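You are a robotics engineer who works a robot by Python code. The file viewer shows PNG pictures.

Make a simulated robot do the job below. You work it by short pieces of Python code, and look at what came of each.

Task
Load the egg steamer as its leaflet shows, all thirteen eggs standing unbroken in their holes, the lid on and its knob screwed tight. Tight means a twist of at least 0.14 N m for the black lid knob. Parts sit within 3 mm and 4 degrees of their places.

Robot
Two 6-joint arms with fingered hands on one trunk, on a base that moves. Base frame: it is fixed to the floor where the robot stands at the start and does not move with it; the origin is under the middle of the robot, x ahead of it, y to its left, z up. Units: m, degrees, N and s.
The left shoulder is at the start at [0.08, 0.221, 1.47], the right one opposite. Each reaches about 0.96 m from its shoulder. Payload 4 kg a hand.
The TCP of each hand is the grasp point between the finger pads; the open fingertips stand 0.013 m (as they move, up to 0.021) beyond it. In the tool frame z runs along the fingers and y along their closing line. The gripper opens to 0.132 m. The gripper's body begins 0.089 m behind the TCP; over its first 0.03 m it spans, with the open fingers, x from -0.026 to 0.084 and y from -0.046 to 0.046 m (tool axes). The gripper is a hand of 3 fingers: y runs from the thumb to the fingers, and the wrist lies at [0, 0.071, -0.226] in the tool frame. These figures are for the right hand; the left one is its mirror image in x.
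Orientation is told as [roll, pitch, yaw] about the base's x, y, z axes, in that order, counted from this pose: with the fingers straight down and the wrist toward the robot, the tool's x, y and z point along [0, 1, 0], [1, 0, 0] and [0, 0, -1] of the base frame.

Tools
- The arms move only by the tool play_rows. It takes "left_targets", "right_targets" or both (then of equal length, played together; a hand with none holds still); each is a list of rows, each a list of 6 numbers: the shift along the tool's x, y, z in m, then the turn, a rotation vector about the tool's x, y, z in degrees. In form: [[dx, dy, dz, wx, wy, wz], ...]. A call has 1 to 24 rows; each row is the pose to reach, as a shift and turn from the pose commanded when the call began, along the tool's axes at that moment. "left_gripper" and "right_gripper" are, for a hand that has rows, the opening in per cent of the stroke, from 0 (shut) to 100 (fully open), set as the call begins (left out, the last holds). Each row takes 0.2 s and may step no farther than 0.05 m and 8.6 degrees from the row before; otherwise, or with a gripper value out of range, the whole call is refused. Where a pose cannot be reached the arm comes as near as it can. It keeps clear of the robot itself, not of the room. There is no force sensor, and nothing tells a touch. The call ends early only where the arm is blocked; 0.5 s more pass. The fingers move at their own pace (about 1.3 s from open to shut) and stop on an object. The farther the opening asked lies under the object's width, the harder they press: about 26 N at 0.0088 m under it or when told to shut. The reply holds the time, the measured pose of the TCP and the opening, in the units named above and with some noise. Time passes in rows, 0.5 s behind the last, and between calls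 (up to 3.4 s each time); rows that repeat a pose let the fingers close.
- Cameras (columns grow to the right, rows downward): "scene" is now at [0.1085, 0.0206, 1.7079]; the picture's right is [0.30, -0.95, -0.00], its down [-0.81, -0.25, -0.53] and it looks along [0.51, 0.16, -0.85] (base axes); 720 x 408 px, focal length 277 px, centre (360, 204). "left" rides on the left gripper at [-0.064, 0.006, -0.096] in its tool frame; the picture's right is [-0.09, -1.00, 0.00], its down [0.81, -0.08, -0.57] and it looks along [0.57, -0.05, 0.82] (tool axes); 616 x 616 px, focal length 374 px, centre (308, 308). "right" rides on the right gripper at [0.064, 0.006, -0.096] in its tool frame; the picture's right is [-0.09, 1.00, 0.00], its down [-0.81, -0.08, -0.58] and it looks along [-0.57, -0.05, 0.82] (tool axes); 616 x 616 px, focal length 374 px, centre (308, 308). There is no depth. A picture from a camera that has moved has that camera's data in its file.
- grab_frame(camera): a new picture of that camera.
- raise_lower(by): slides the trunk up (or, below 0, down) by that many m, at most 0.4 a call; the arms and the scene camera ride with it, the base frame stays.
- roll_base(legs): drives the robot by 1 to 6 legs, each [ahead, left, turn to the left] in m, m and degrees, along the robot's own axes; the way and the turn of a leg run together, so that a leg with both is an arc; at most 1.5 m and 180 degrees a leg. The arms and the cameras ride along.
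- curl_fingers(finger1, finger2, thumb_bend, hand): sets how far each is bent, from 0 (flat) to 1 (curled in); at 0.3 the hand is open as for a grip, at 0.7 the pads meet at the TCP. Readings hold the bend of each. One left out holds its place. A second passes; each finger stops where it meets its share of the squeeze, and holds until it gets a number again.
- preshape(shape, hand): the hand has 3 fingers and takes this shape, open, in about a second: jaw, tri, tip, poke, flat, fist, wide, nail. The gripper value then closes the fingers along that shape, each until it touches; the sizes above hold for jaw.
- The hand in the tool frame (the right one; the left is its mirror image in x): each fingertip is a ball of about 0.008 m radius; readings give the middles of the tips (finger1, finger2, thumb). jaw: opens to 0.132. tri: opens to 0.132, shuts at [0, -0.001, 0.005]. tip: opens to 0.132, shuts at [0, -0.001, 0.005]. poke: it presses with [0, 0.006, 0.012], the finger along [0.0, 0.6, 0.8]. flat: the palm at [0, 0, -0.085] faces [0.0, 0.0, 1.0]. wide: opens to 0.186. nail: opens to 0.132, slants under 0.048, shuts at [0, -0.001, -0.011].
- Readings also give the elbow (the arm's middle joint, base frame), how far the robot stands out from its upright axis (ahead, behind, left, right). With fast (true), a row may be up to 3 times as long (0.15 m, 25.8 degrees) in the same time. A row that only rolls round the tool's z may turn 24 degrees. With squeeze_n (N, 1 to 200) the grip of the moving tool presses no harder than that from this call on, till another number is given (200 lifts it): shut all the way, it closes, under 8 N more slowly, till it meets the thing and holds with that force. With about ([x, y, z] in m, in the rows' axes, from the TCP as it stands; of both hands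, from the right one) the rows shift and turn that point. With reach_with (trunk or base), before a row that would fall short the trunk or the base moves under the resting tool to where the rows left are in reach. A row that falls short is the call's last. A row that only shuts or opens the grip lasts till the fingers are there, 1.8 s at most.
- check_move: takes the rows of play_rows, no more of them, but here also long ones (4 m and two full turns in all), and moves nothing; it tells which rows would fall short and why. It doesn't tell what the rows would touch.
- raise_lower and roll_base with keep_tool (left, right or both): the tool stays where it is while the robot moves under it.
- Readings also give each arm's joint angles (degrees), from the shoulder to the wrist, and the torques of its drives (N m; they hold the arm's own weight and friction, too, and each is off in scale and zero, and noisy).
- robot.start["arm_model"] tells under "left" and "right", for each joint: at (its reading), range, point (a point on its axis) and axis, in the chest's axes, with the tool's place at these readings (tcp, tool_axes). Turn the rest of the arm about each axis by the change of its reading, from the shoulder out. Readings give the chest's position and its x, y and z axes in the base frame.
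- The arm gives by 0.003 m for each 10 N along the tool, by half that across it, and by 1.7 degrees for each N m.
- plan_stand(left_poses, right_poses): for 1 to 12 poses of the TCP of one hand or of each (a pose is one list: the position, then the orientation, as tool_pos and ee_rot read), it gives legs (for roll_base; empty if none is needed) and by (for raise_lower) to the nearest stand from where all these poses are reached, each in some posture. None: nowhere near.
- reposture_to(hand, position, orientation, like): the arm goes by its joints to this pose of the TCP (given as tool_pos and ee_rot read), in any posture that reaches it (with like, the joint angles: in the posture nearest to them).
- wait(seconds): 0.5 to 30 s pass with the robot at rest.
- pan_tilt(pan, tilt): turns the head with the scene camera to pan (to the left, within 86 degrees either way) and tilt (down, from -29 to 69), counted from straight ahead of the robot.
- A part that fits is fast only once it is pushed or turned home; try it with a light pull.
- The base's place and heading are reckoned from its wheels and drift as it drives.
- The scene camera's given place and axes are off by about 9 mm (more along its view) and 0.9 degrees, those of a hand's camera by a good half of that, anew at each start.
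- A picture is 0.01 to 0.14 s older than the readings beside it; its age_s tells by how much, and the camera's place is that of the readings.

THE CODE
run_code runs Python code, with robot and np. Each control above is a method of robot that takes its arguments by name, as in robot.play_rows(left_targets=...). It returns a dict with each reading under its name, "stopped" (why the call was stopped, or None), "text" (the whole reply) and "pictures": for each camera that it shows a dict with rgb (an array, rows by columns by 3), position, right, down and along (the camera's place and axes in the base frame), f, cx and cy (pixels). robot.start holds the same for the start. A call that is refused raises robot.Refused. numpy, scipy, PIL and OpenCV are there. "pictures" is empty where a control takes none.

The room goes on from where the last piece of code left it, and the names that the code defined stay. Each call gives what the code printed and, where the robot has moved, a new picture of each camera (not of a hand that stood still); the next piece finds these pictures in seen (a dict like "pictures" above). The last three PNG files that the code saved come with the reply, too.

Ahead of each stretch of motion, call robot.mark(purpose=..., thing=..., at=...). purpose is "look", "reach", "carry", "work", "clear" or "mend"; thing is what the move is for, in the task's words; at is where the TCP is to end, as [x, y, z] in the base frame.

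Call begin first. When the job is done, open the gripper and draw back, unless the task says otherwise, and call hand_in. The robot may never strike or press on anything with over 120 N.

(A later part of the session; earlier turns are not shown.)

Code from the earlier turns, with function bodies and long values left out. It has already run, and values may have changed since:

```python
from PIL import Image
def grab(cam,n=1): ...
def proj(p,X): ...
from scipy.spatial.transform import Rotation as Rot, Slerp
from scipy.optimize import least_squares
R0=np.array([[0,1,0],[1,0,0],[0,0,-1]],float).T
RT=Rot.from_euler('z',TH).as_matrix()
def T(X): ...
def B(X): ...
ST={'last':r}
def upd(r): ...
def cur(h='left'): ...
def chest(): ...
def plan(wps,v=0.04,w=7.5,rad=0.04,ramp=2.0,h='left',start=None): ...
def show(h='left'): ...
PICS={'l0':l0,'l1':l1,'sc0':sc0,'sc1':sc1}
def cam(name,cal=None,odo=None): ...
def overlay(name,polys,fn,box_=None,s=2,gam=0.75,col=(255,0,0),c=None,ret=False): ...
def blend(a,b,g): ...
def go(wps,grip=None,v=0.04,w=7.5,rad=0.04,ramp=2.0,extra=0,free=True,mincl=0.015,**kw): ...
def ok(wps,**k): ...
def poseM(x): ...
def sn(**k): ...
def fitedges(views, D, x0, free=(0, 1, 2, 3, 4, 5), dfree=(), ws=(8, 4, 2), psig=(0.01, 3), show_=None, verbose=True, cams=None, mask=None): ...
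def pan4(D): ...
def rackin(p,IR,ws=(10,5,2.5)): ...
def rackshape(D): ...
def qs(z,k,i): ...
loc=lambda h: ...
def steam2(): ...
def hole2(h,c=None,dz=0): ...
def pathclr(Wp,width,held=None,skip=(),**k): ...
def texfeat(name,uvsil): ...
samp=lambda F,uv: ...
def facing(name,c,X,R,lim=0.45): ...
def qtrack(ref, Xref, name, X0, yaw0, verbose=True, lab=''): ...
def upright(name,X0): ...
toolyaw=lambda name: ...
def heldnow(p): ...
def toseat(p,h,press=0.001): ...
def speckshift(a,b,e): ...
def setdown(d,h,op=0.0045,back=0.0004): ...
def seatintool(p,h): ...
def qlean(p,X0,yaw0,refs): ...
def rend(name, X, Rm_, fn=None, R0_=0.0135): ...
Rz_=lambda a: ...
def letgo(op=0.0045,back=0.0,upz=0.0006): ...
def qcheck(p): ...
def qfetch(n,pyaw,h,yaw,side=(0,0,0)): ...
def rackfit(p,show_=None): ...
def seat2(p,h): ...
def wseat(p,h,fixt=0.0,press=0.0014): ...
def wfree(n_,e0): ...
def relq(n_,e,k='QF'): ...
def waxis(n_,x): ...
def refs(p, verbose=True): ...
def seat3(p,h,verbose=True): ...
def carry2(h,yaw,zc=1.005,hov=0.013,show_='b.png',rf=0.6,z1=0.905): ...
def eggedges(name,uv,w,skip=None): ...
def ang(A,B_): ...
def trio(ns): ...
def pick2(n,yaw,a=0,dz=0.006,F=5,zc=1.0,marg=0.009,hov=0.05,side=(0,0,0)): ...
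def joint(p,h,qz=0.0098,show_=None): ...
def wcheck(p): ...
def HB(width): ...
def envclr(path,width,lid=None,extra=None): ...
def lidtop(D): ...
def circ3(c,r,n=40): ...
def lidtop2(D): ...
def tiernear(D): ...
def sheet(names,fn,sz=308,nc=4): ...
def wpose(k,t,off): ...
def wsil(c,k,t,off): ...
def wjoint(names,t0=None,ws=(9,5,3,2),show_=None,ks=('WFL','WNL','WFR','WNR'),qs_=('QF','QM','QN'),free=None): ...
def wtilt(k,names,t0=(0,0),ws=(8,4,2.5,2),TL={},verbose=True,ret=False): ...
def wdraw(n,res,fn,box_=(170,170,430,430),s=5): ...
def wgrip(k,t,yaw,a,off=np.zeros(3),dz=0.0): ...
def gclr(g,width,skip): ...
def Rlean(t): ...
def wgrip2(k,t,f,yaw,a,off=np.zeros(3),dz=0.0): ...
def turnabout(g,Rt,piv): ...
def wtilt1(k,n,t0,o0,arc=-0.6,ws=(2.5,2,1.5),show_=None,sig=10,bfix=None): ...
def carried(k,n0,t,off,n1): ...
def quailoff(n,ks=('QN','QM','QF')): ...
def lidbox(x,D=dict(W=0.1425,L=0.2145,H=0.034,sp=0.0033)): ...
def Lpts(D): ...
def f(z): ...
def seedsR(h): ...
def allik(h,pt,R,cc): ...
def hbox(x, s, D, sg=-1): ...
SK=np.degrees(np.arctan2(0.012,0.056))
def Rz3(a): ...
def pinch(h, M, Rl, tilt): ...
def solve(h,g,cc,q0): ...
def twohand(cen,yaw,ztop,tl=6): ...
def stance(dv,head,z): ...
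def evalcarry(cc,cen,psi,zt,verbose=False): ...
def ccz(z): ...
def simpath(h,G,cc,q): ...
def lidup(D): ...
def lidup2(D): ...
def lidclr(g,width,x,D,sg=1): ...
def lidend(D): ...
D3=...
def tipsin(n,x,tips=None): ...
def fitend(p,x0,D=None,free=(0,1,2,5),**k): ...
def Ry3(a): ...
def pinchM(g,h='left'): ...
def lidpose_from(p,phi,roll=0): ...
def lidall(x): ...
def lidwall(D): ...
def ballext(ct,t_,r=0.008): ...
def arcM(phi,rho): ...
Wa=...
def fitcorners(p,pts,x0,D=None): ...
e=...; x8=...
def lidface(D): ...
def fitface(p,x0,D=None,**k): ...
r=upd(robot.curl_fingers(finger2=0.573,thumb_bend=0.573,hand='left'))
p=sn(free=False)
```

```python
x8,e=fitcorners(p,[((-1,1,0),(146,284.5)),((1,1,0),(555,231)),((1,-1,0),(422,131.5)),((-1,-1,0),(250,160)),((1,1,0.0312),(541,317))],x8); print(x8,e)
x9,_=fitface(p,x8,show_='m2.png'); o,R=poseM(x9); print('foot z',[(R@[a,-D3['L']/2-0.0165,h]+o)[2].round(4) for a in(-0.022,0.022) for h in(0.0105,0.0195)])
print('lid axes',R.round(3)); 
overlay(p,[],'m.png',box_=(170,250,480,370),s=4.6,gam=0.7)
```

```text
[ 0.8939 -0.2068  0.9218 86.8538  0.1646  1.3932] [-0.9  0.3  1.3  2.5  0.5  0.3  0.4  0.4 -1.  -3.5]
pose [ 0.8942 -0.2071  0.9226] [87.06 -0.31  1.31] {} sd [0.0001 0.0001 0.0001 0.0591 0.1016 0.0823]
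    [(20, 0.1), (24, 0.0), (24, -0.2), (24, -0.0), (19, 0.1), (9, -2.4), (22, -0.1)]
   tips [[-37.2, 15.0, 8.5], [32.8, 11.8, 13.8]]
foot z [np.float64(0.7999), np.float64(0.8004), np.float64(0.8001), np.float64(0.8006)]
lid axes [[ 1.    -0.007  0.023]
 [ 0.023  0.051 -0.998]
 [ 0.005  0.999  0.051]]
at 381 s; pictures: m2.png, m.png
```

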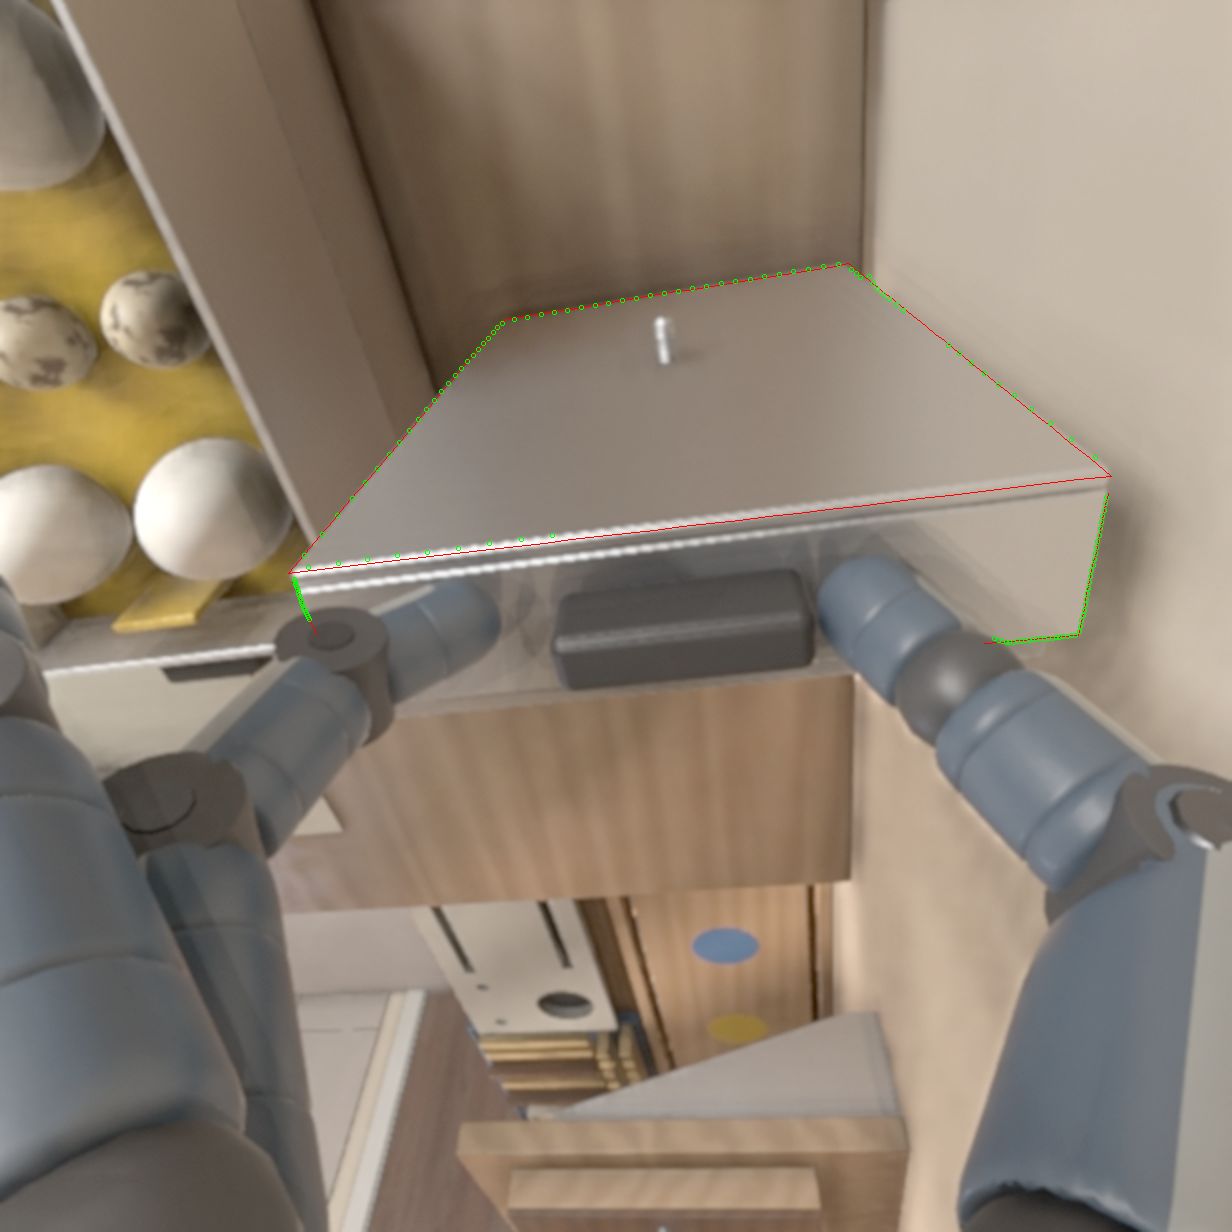

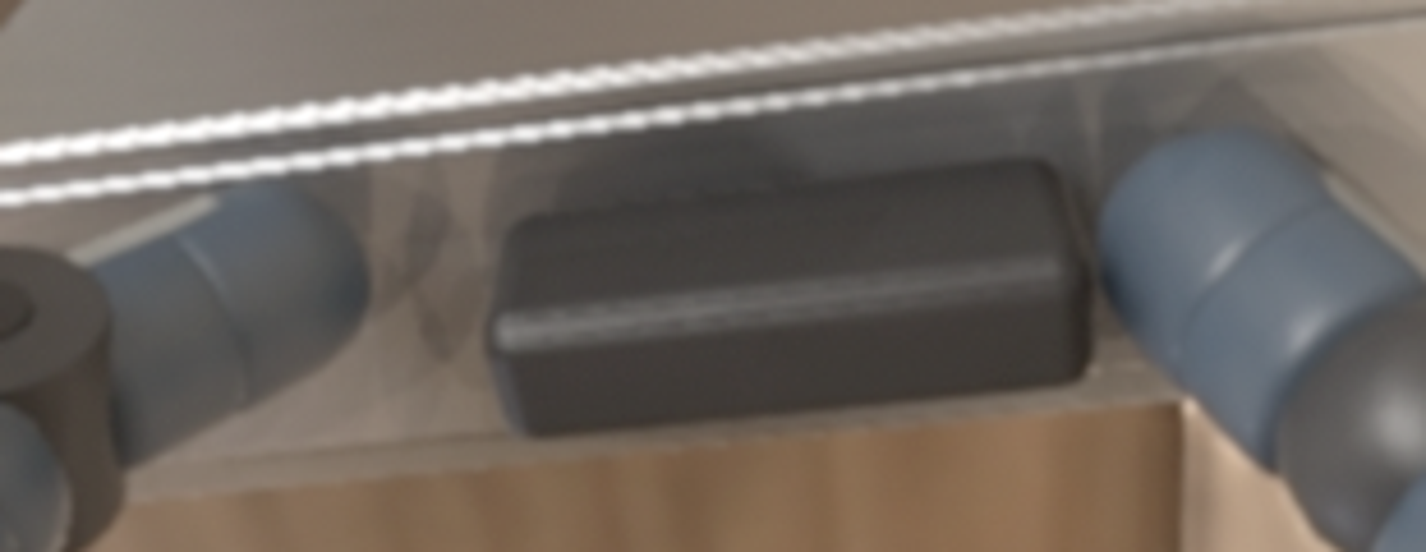

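```python
c=ST['cmd']; PT=T(c[0]+c[1]@np.array([0,-0.040,0.0025]))-[0,0,0.011]
def Rx3(a): return Rot.from_euler('x',a,degrees=True).as_matrix()
Wp=[turnabout(c,Rz3(0.3)@Rx3(1)@Ry3(2.5),PT),turnabout(c,Rz3(2.5)@Rx3(7)@Ry3(2.5),PT),turnabout(c,Rz3(2.6)@Rx3(8)@Ry3(0),PT)]
for g in [c]+Wp: print(T(g[0]+np.array([[0.012,0.029,0.005],[0,-0.040,0.0025],[0,0.071,-0.226]])@g[1].T).round(4).tolist())
print(simpath('left',Wp,chest(),ST['last']['left_joint angles']).round(1))
if ok(Wp,v=0.002,w=2,rad=0.0005):
    r=go(Wp,v=0.002,w=2,rad=0.0005,ramp=1.5,free=False)
    p=sn(free=False); print(p)
    xa_,_=fitface(p,x9,show_='m2.png'); overlay(p,[],'m.png',box_=(170,250,480,370),s=4.6,gam=0.7)
```

```text
[[0.8565, -0.2074, 1.041], [0.9264, -0.212, 1.0392], [0.8326, -0.1862, 1.2739]]
[[0.8571, -0.208, 1.0441], [0.9268, -0.2121, 1.0392], [0.8433, -0.191, 1.2781]]
[[0.857, -0.2124, 1.0444], [0.9269, -0.2133, 1.0391], [0.8437, -0.2205, 1.279]]
[[0.8564, -0.2124, 1.0415], [0.9264, -0.2135, 1.0391], [0.8331, -0.2249, 1.2751]]
[[  -8.2   63.6    0.    31.9  -10.1  -63.  -161.1    0.     0.2]
 [ -10.2   73.2    0.    12.1  -18.6  -56.7 -154.3    0.9    0.2]
 [ -11.    69.7    0.    18.9  -20.8  -59.2 -154.4    0.     0.2]]
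rows 8 err 0.7 leaflet clear 0.163 jump 11 qend [ -11.   70.    0.   19.  -21.  -59. -154.] min [ -11.   60.    0.   12.  -21.  -64. -161.] max [  -8.   73.    0.   38.  -10.  -56. -153.]
t 383.3 TCP(table) [ 0.8908 -0.2095  1.0444] rpy(table) [ -6.8  -5.2 169.5] w 0.1192 q [-10.9, 68.4, 0.0, 20.8, -20.4, -59.5, -154.7] chest z 1.4219
  meas-cmd mm [ 3.4 -2.9 -0.8] deg [-0.28 -0.02 -0.05] tips [[-0.0119, 0.0989, -0.009], [0.0122, 0.03, 0.0053], [-0.0004, -0.035, -0.0052]] tq [-0.53, 24.46, -0.28, 6.79, -0.27, 0.25, -0.07]
l169
pose [ 0.8932 -0.2067  0.9221] [88.08  0.42  1.51] {} sd [0.0004 0.0004 0.0012 0.1601 0.4586 0.1327]
    [(4, -0.1), (8, -0.4), (10, 0.3), 0, (9, 0.1), (6, 0.0), (14, 0.0)]
   tips [[-36.4, 11.2, 11.9], [30.3, 17.5, 14.9]]
at 383 s; pictures: scene, left, m2.png, m.png
```

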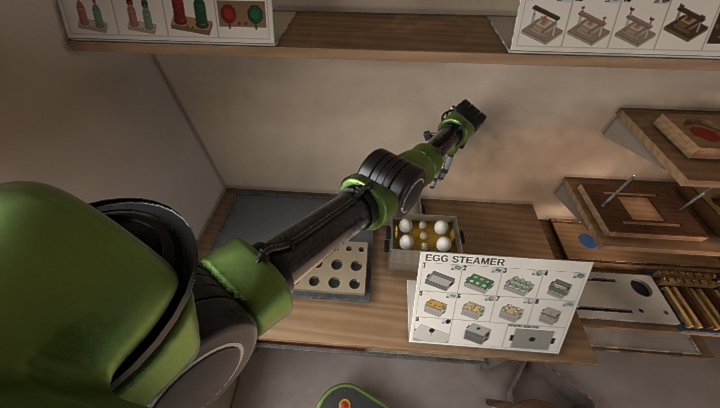

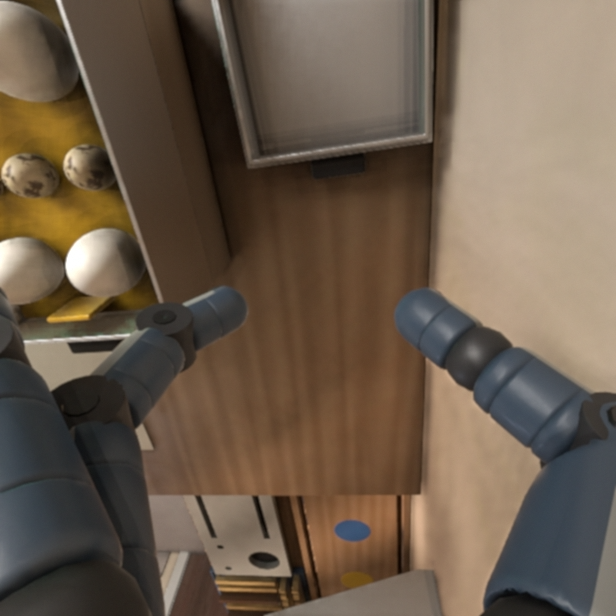

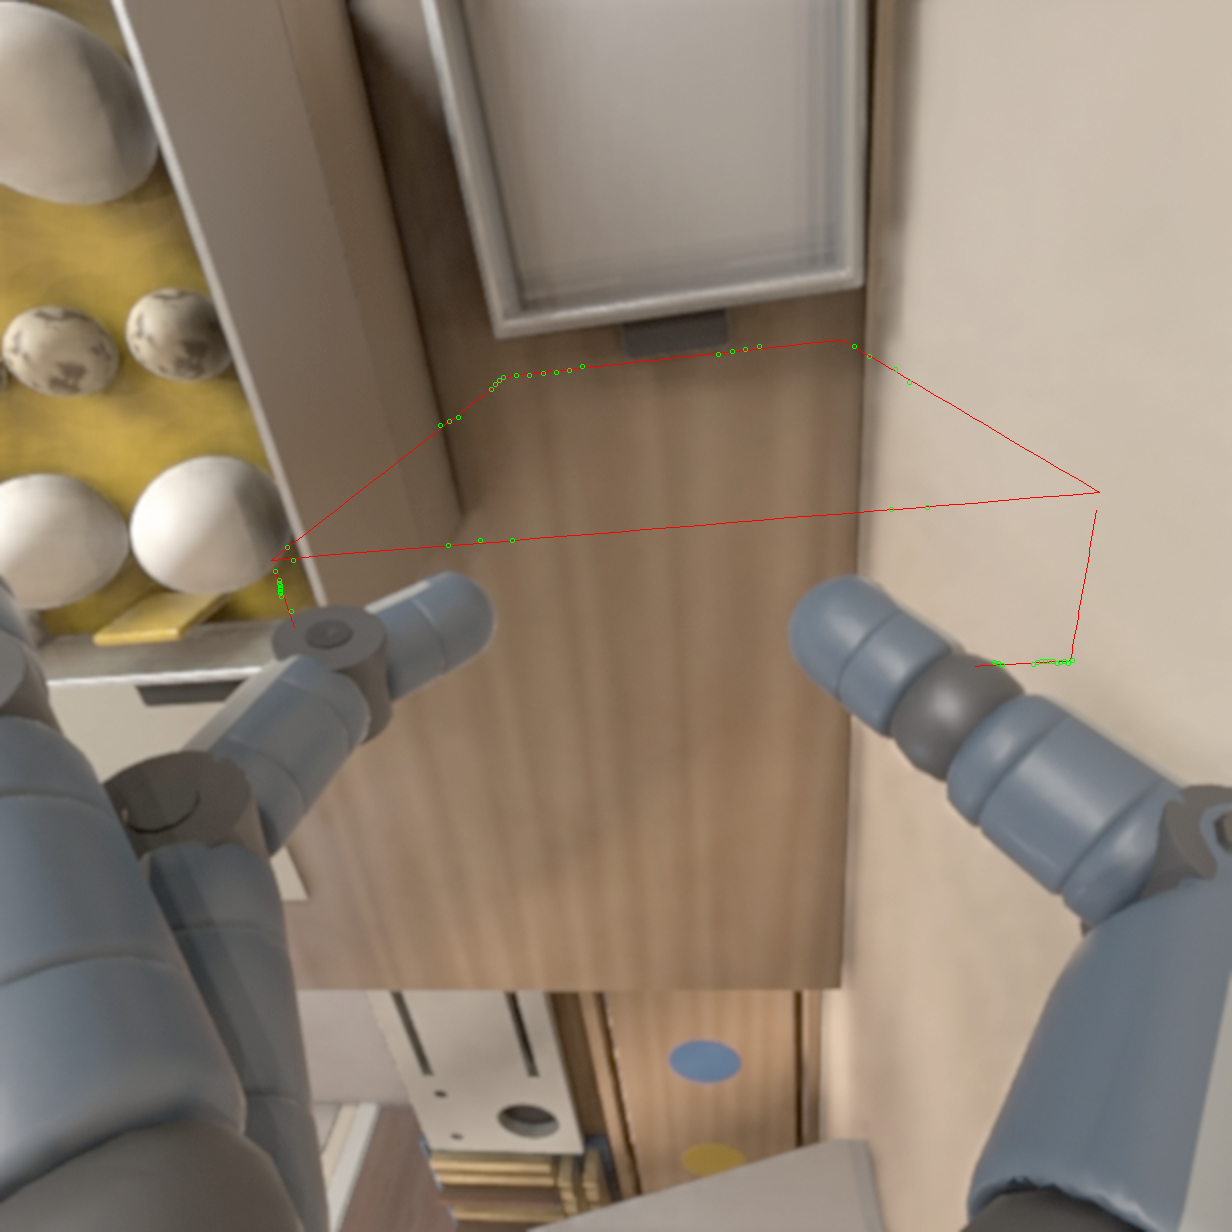

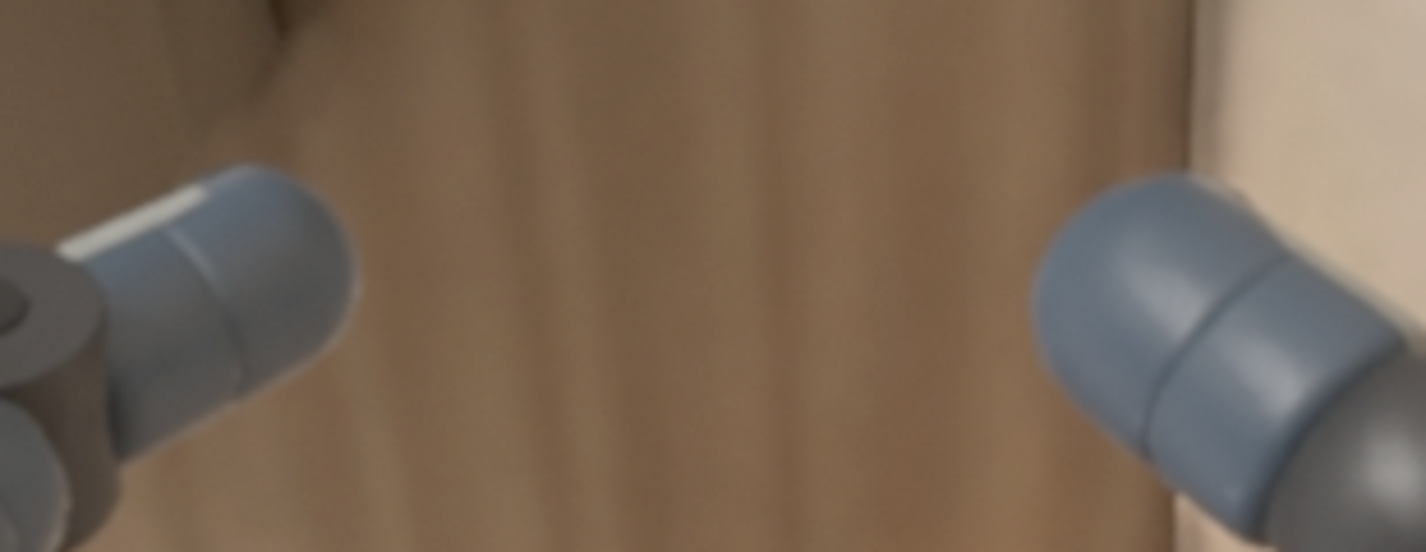

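```python
print(ST['last']['left_bend'])
for n in ('l167','l168',p):
    for k in ('WFL','WFR','WNR'):
        try: wtilt(k,[n],t0=(1,1),ws=(7,4,2.5,2))
        except Exception as e: print(k,e)
x0=np.array([0.893,-0.085,0.818,3,-6,1.0])
def fitc2(p,pts,x0,pr):
    c=cam(p)
    def f(x):
        o,R=poseM(x); return np.r_[np.concatenate([proj(c,R@np.array(P)+o)-uv for P,uv in pts]),(x-x0)/pr]
    s=least_squares(f,x0,x_scale=[.001]*3+[1]*3); return s.x,s.fun.round(1)
w,l=D3['W']/2,D3['L']/2
xg,e=fitc2(p,[((-w,-l,0.031),(247.5,168.5)),((w,-l,0.031),(432.5,143.5)),((-0.0215,-l-0.0165,0.0195),(313,177.5)),((0.0215,-l-0.0165,0.0195),(365,171.5))],x0,np.array([.05,.05,.01,5,10,10])); print(xg,e)
overlay(p,lidall(xg),'m.png',box_=(180,0,480,220),s=4,gam=0.7)
s_=grab('scene',4); PICS['scG']=s_; Image.fromarray(s_['rgb'].astype(np.uint8)).crop((330,160,480,290)).resize((1200,1040),Image.BICUBIC).save('m2.png')
```

```text
[0.04, 0.57, 0.48]
WFL lean toward (u,v) [-19.8   4.1] +- [9.  2.9] bias -0.1 [('l167', 31, 0.12, [-1.6, -0.0, -0.1])]
WFR lean toward (u,v) [ 4.6 32.3] +- [5.6 4.7] bias 0.0 [('l167', 12, 0.08, [1.6, -1.6, -0.1])]
WNR lean toward (u,v) [ 6.  -1.7] +- [5.3 3.1] bias -0.1 [('l167', 23, 0.08, [-0.8, 0.0, 0.3])]
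WFL lean toward (u,v) [-17.3   3. ] +- [7.8 3.3] bias -0.1 [('l168', 32, 0.23, [-1.9, -0.0, -0.1])]
WFR lean toward (u,v) [-7.8 32.2] +- [19. 19.] bias -0.0 [('l168', 21, 0.3, [-2.3, -1.1, 0.8])]
WNR lean toward (u,v) [ 22.7 -19.5] +- [ 3.8 10.8] bias -0.0 [('l168', 22, 0.24, [-0.6, -0.3, 0.5])]
WFL lean toward (u,v) [-30.5  11.7] +- [9.5 3.6] bias -0.1 [('l169', 44, 0.24, [-0.8, 0.7, 0.3])]
WFR lean toward (u,v) [-0.8 15.3] +- [12.9 24.5] bias -0.0 [('l169', 16, 0.22, [-0.8, -0.0, 0.3])]
WNR lean toward (u,v) [ 4.4 -0.1] +- [12.3  5.9] bias 0.0 [('l169', 16, 0.13, [0.4, 0.6, -0.7])]
[ 0.8897 -0.0804  0.8194  4.6531 -5.0824  3.1445] [ 0.  -0.2 -0.2 -0.  -0.1  0.4  0.3 -0.1 -0.1  0.1  0.1  0.3  0.1  0.2]
at 383 s; pictures: m.png, m2.png
```

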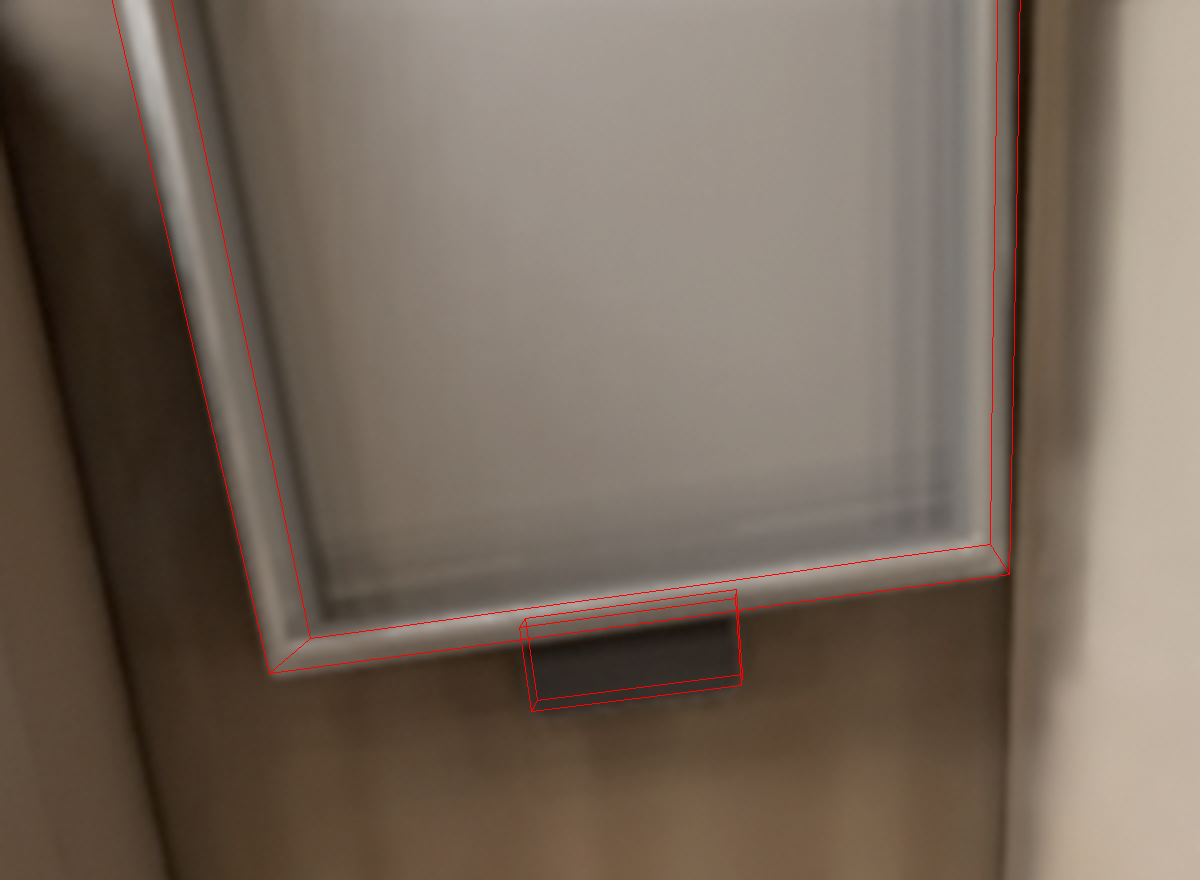

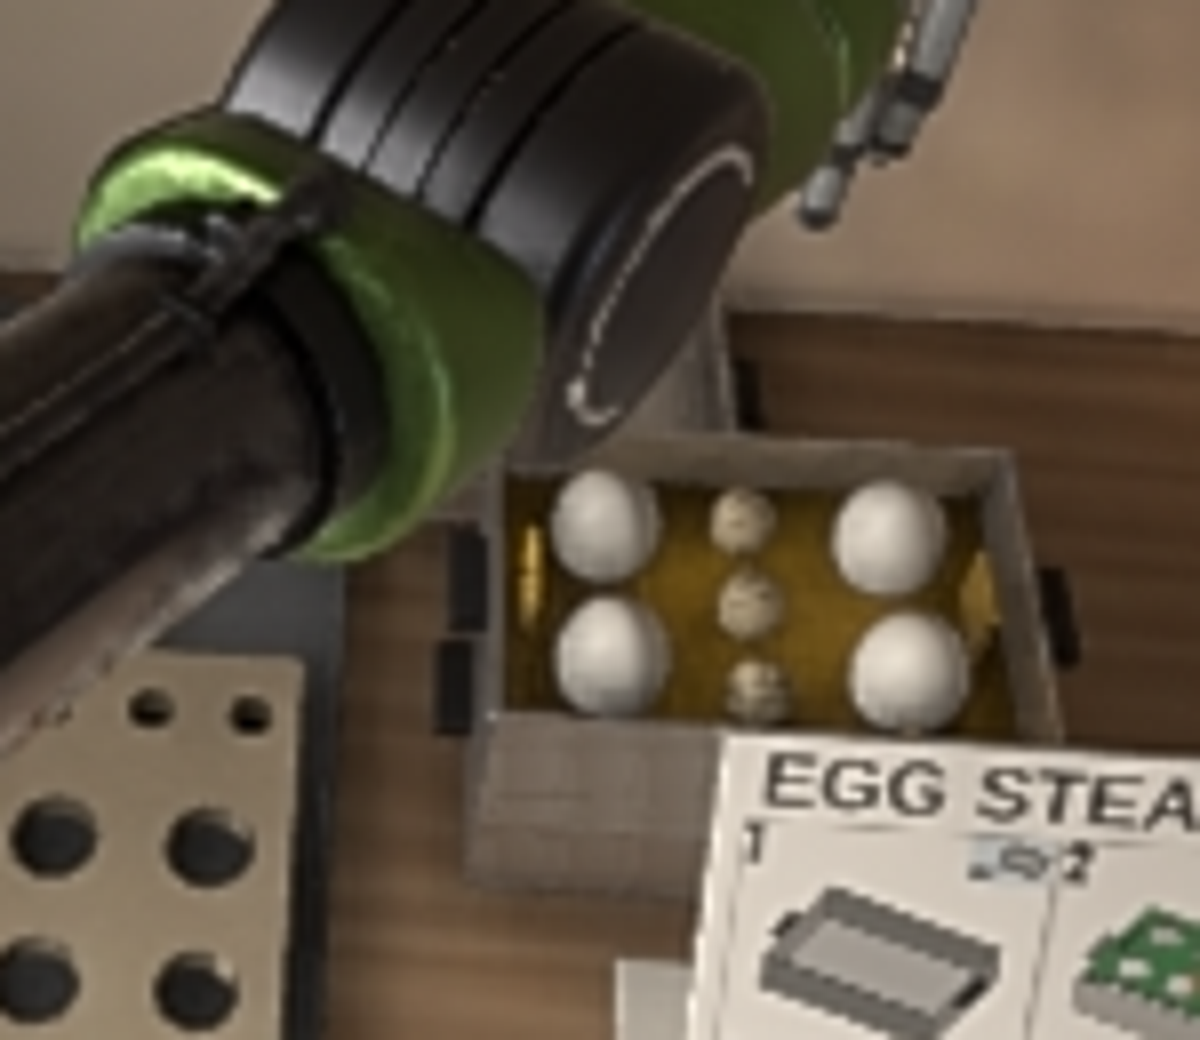

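```python
def pinch1(h,M,Rl,tilt,a=-4):
    # thumb and finger1 (the camera-side finger); a pitches the hand so that the loaded tips lie level
    sg=1 if h=='left' else -1
    Rp=Rl@Ry3(-a)@Rz3(180)@R0@Rot.from_euler('y',tilt,degrees=True).as_matrix()
    R=Rp@Rz3(-sg*SK); m=np.array([-sg*0.006,0.001,0.004])
    return B(M)-RT@R@m,RT@R
g=pinch1('left',np.zeros(3),np.eye(3),20); print(T(g[0]+np.array([[0,-0.0267,0.0016],[-0.012,0.0285,0.0061],[0.012,0.099,-0.009],[0,0.071,-0.226]])@g[1].T).round(4).tolist())
def pinchL(h,M,Rl,tilt,a=-4,f1=True):
    # as pinch1, but the lean is about the line of the loaded tips
    sg=1 if h=='left' else -1; s1=-sg if f1 else sg
    R=Rl@Rz3(180)@R0@Rot.from_euler('y',tilt,degrees=True).as_matrix()@Rx3(a)@Rz3(s1*SK); m=np.array([s1*0.006,0.001,0.004])
    return B(M)-RT@R@m,RT@R
g=pinchL('left',np.zeros(3),np.eye(3),20); print(T(g[0]+np.array([[0,-0.0267,0.0016],[-0.012,0.0285,0.0061],[0.012,0.099,-0.009],[0,0.071,-0.226]])@g[1].T).round(4).tolist())
og,Rg=poseM(xg); Mg=og+Rg@[0,D3['L']/2+0.009,0.0135]; print(Mg)
cc=chest(); q0=[0,40,0,60,-5,-50,-160]
for tl in (10,20,30):
    print(tl,simpath('left',[pinchL('left',Mg,Rg,tl)],cc,q0).round(1))
G=[pinchL('left',np.array(M),Rz3(yw),tl) for M,yw,tl in (((0.875,0.09,0.93),4,0),((0.88,0.0,1.02),4,0),((0.882,-0.11,1.045),4,0),((0.86,0.03,1.08),10,0),((0.72,0.15,1.08),25,0),((0.585,0.225,1.07),35,0),((0.62,0.175,1.06),35,0),((0.69,0.06,0.96),35,0),((0.7025,0.0276,0.848),35,-25))]
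print(simpath('left',G,cc,q0).round(2))
```

```text
[[0.0284, 0.0008, 0.0003], [-0.0282, -0.0006, -0.0], [-0.0901, -0.0314, 0.0316], [-0.0515, 0.0594, 0.2273]]
[[0.0284, 0.0001, 0.0004], [-0.0282, 0.0001, -0.0002], [-0.0909, -0.0292, 0.0313], [-0.051, 0.0608, 0.227]]
[0.8814 0.0336 0.8422]
10 [[   9.3   34.4    0.    52.3  -17.6  -49.7 -143.7    0.     0.2]]
20 [[  13.2   32.4    0.    55.1   -3.8  -47.1 -150.2    0.     0.2]]
30 [[  17.2   31.5    0.    54.7   11.1  -44.6 -157.9    0.     0.2]]
[[  12.96   35.48    0.     65.89  -16.13  -68.93 -153.83    0.      0.21]
 [   4.74   42.94    0.     67.79  -19.7   -80.27 -149.02    0.      0.18]
 [  -4.38   52.46    0.     53.99  -24.33  -79.54 -139.24    0.      0.15]
 [   6.57   42.63    0.     79.01  -21.52  -91.79 -149.34    0.      0.19]
 [  15.71   23.42    0.    113.92  -25.65 -107.99 -151.49    0.      0.24]
 [  25.8     6.88    0.    137.14  -26.73 -113.97 -154.7     0.      0.31]
 [  17.2    10.01    0.    130.42  -30.76 -113.36 -147.77    0.      0.27]
 [   2.95   13.57    0.    105.4   -33.56 -101.02 -126.16    0.      0.16]
 [  -5.81   27.99    0.     59.6   -46.66  -96.89 -115.6     0.      0.07]]
at 383 s; pictures: none, as the robot has not moved
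```

```python
gP=pinchL('left',Mg,Rg,25); hv=(gP[0]+B([0,0.006,0])+[0,0,0.05],gP[1])
robot.mark(purpose='mend',thing='lid',at=list(map(float,gP[0])))
ST['cmd']=blend(ST['cmd'],cur(),0.5); c=ST['cmd']
Wp=[(B([0.875,-0.05,1.02]),blend(c,hv,0.6)[1]),hv]; envclr(plan(Wp,v=0.01,start=c),0.06)
if ok(Wp,v=0.035):
    r=go(Wp,grip=0.056/0.132*100,v=0.035,ramp=2.5)
    r=upd(robot.curl_fingers(finger2=0.04,hand='left')); print(r['left_bend'],r['left_fingertips'])
    p=sn(); print(p); PJ0=p
    overlay(p,lidall(xg),'m.png',box_=(60,130,560,520),s=2.8,gam=0.6)
```

```text
clear mm {'steamer': (71.1, 23), 'eggs': (92.9, 16), 'wall': (15.8, 0), 'shelf': (113.6, 0), 'table': (77.8, 32), 'leaflet': (249.7, 10)}
rows 12 err 0.0 leaflet clear 0.145 jump 13 qend [  16.   31.    0.   65.    4.  -55. -154.] min [ -10.   31.    0.   26.  -20.  -74. -157.] max [  16.   66.    0.   73.    4.  -55. -154.]
t 386.3 TCP(table) [0.8809 0.035  0.8986] rpy(table) [  19.8   -2.6 -166.9] w 0.056 q [15.7, 29.9, 0.0, 66.3, 3.2, -54.7, -153.9] chest z 1.4222
  meas-cmd mm [-2.7 -0.7  0.6] deg [ 0.37 -0.18 -0.02] tips [[-0.0108, 0.037, 0.0046], [0.0121, 0.0356, 0.0053], [0.0002, -0.0372, 0.0043]] tq [-0.31, 17.73, -0.49, 6.71, 0.11, 0.57, -0.01]
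[0.53, 0.18, 0.53] [[-0.0108, 0.037, 0.0046], [0.0129, 0.0874, -0.0033], [0.0002, -0.0372, 0.0043]]
l170
at 388 s; pictures: scene, left, m.png
```

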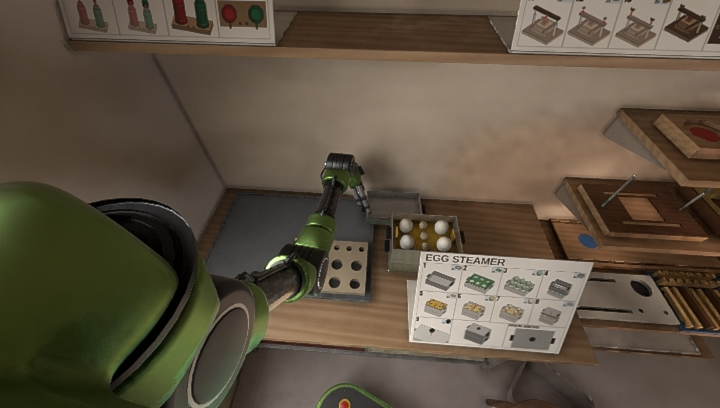

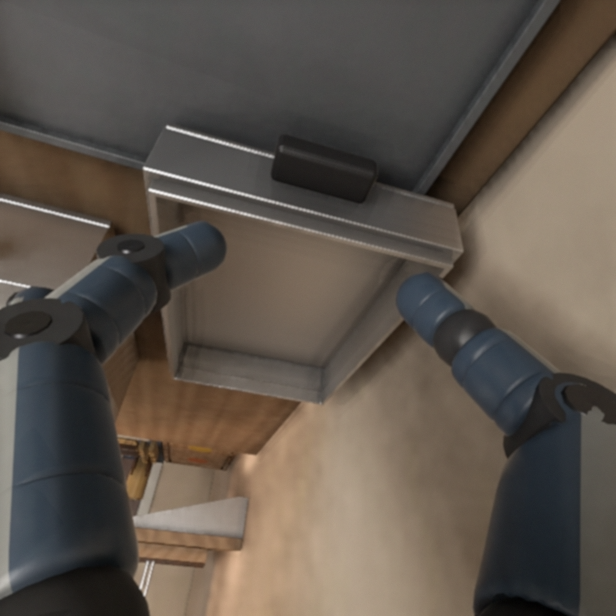

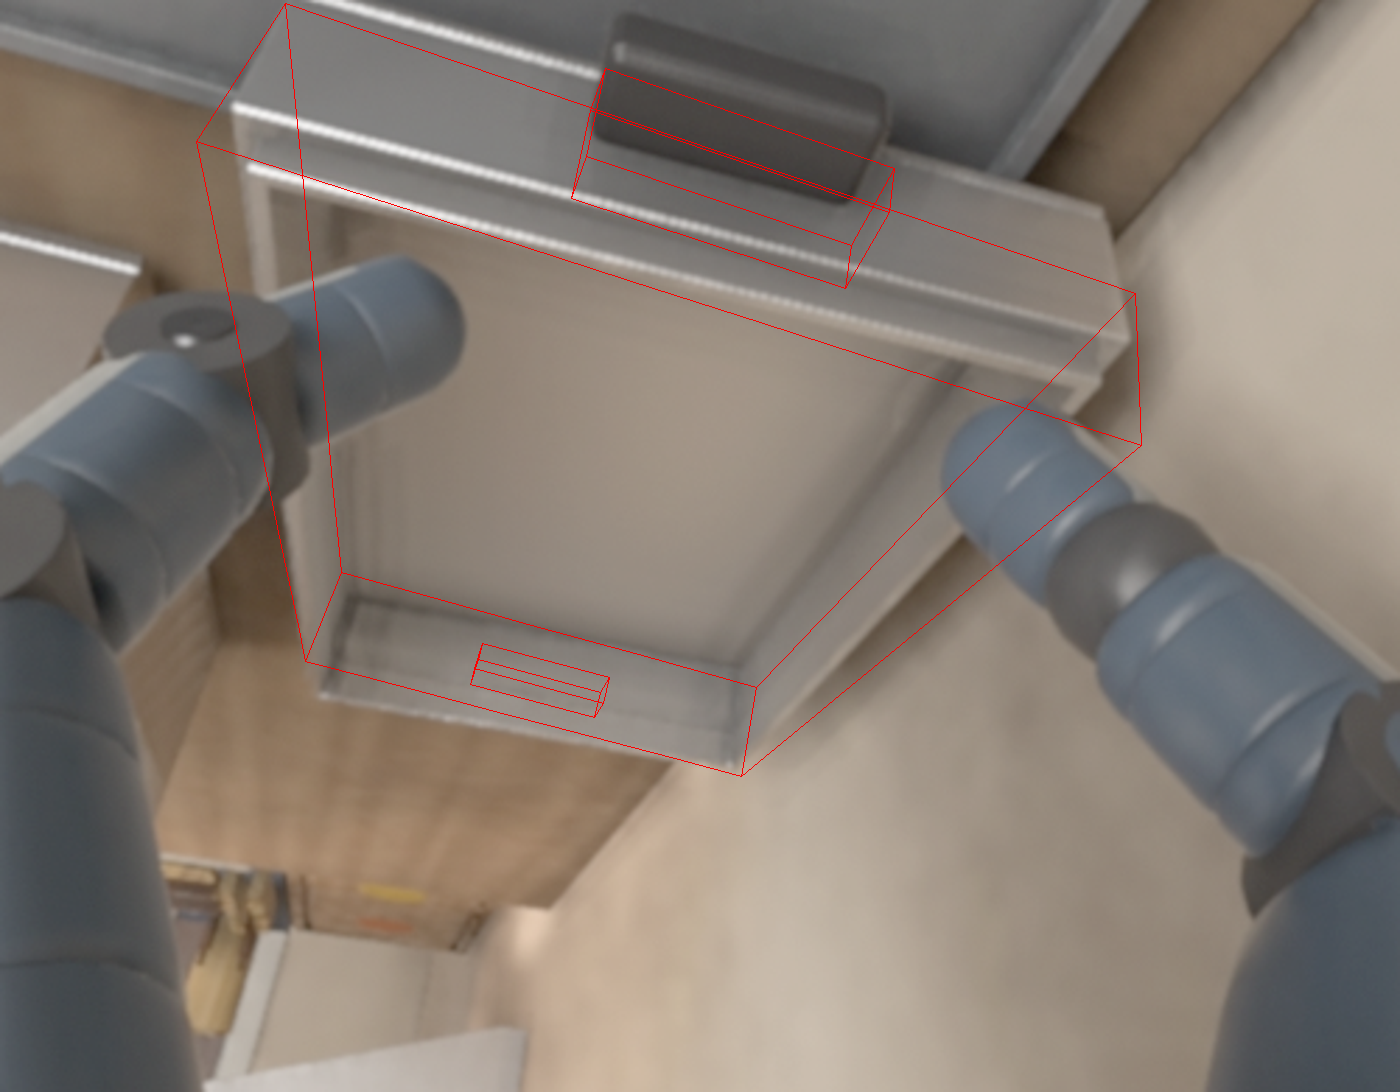

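```python
def fitc3(views,x0,D,dfree=(),pr=np.array([.05,.05,.05,20,20,20])):
    def f(z):
        o,R=poseM(z[:6]); DD=dict(D); DD.update(zip(dfree,z[6:]))
        return np.r_[np.concatenate([proj(cam(n),R@np.array(P)+o)-uv for n,fn in views for P,uv in fn(DD)]),(z[:6]-x0)/pr,(z[6:]-[D[k] for k in dfree])/0.003]
    s=least_squares(f,np.r_[x0,[D[k] for k in dfree]],x_scale=[.001]*3+[1]*3+[.001]*len(dfree)); DD=dict(D); DD.update(zip(dfree,s.x[6:])); print(s.x.round(4),s.fun.round(1)); return s.x[:6],DD
def c170(D):
    w,l,H,i,Hs=D['W']/2,D['L']/2,D['H'],D['ins'],D['H']+D['sp']
    return [((-w,l,0),(167,125)),((w,l,0),(454.5,204.5)),((-w,l,H),(143,168.5)),((w,l,H),(464,251)),((-w+i,l-i,Hs),(148,190)),((w-i,l-i,Hs),(453.5,267)),((-w+i,-l+i,Hs),(174,378.5)),((w-i,-l+i,Hs),(323,404))]
def c169(D):
    w,l,H,i,Hs=D['W']/2,D['L']/2,D['H'],D['ins'],D['H']+D['sp']
    return [((-w,-l,H),(247.5,168.5)),((w,-l,H),(432.5,143.5))]
xg,D4=fitc3([(p,c170),('l169',c169)],xg,D3,dfree=('H','sp','ins','L'))
def lidend2(D):
    w,l,H,i,Hs=D['W']/2,D['L']/2,D['H'],D['ins'],D['H']+D['sp']; hw,hd,h0,h1=D['hw'],D['hd'],D['h0'],D['h1']; r=0.0006
    return [((0.03,l,0),(w,l,0),(0,0,-1),-1,1),((-w,l,0),(-0.03,l,0),(0,0,-1),-1,1),((w,l,0),(w,l,H),(1,0,0),0,1),((-w,l,0),(-w,l,H),(-1,0,0),0,1),
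            ((-w,l,H),(w,l,H),(0,0,1),-1,1),((-w+i,l-i,Hs),(w-i,l-i,Hs),(0,0,-1),-1,1),
            ((-0.017,l+hd-r,h0+r),(0.017,l+hd-r,h0+r),(0,0,-1),1,1),((-0.017,l+r,h1-r),(0.017,l+r,h1-r),(0,0,1),1,1),
            ((-w+i,-l+i,Hs),(w-i,-l+i,Hs),(0,-1,0),-1,1),((-w+i,-l+i,Hs),(-w+i,-0.03,Hs),(-1,0,0),-1,1),((w-i,-l+i,Hs),(w-i,0,Hs),(1,0,0),0,1)]
xg2,D5=fitedges([(p,lidend2)],D4,xg,dfree=('H','sp','ins','h1'),ws=(4,2.5,2),psig=(0.002,1),show_='m2.png')
overlay(p,lidall(xg2),'m.png',box_=(120,100,490,430),s=3.8,gam=0.6)
o,R=poseM(xg2); print([(R@[a*0.0713,b*0.1068,0]+o).round(4) for a in(-1,1) for b in(-1,1)],(R@[0,0,-0.012]+o).round(4))
```

```text
[ 0.8888 -0.0831  0.8097  0.9464  0.1497  3.4945  0.0315  0.0072  0.0039  0.2128] [-0.8 -1.   0.1  0.6  0.3 -0.1 -0.2  0.4  0.8  0.5 -0.1 -0.4 -2.3 -0.4  1.1 -0.   0.8  1.7 -0.  -1.2 -0.  -0.1 -0.2 -0.2  0.3  0.   0.1  0.4 -0.4 -0.2]
pose [ 0.8883 -0.0829  0.8112] [0.52 0.31 3.4 ] {'H': 0.0322, 'sp': 0.0054, 'ins': 0.0035, 'h1': 0.019} sd [0.0001 0.0001 0.0003 0.0884 0.1099 0.0593 0.0002 0.0002 0.0001 0.0002]
    [(24, -1.4), (24, 0.2), (24, -0.0), (22, -0.0), (24, -0.1), (24, 0.0), 0, (24, 0.0), (21, -0.0), (22, -0.0), (20, 0.1)]
[array([ 0.8235, -0.1938,  0.8107]), array([0.8108, 0.0194, 0.8126]), array([ 0.9658, -0.1853,  0.8099]), array([0.9532, 0.0279, 0.8118])] [ 0.8883 -0.0828  0.7992]
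at 388 s; pictures: m2.png, m.png
```

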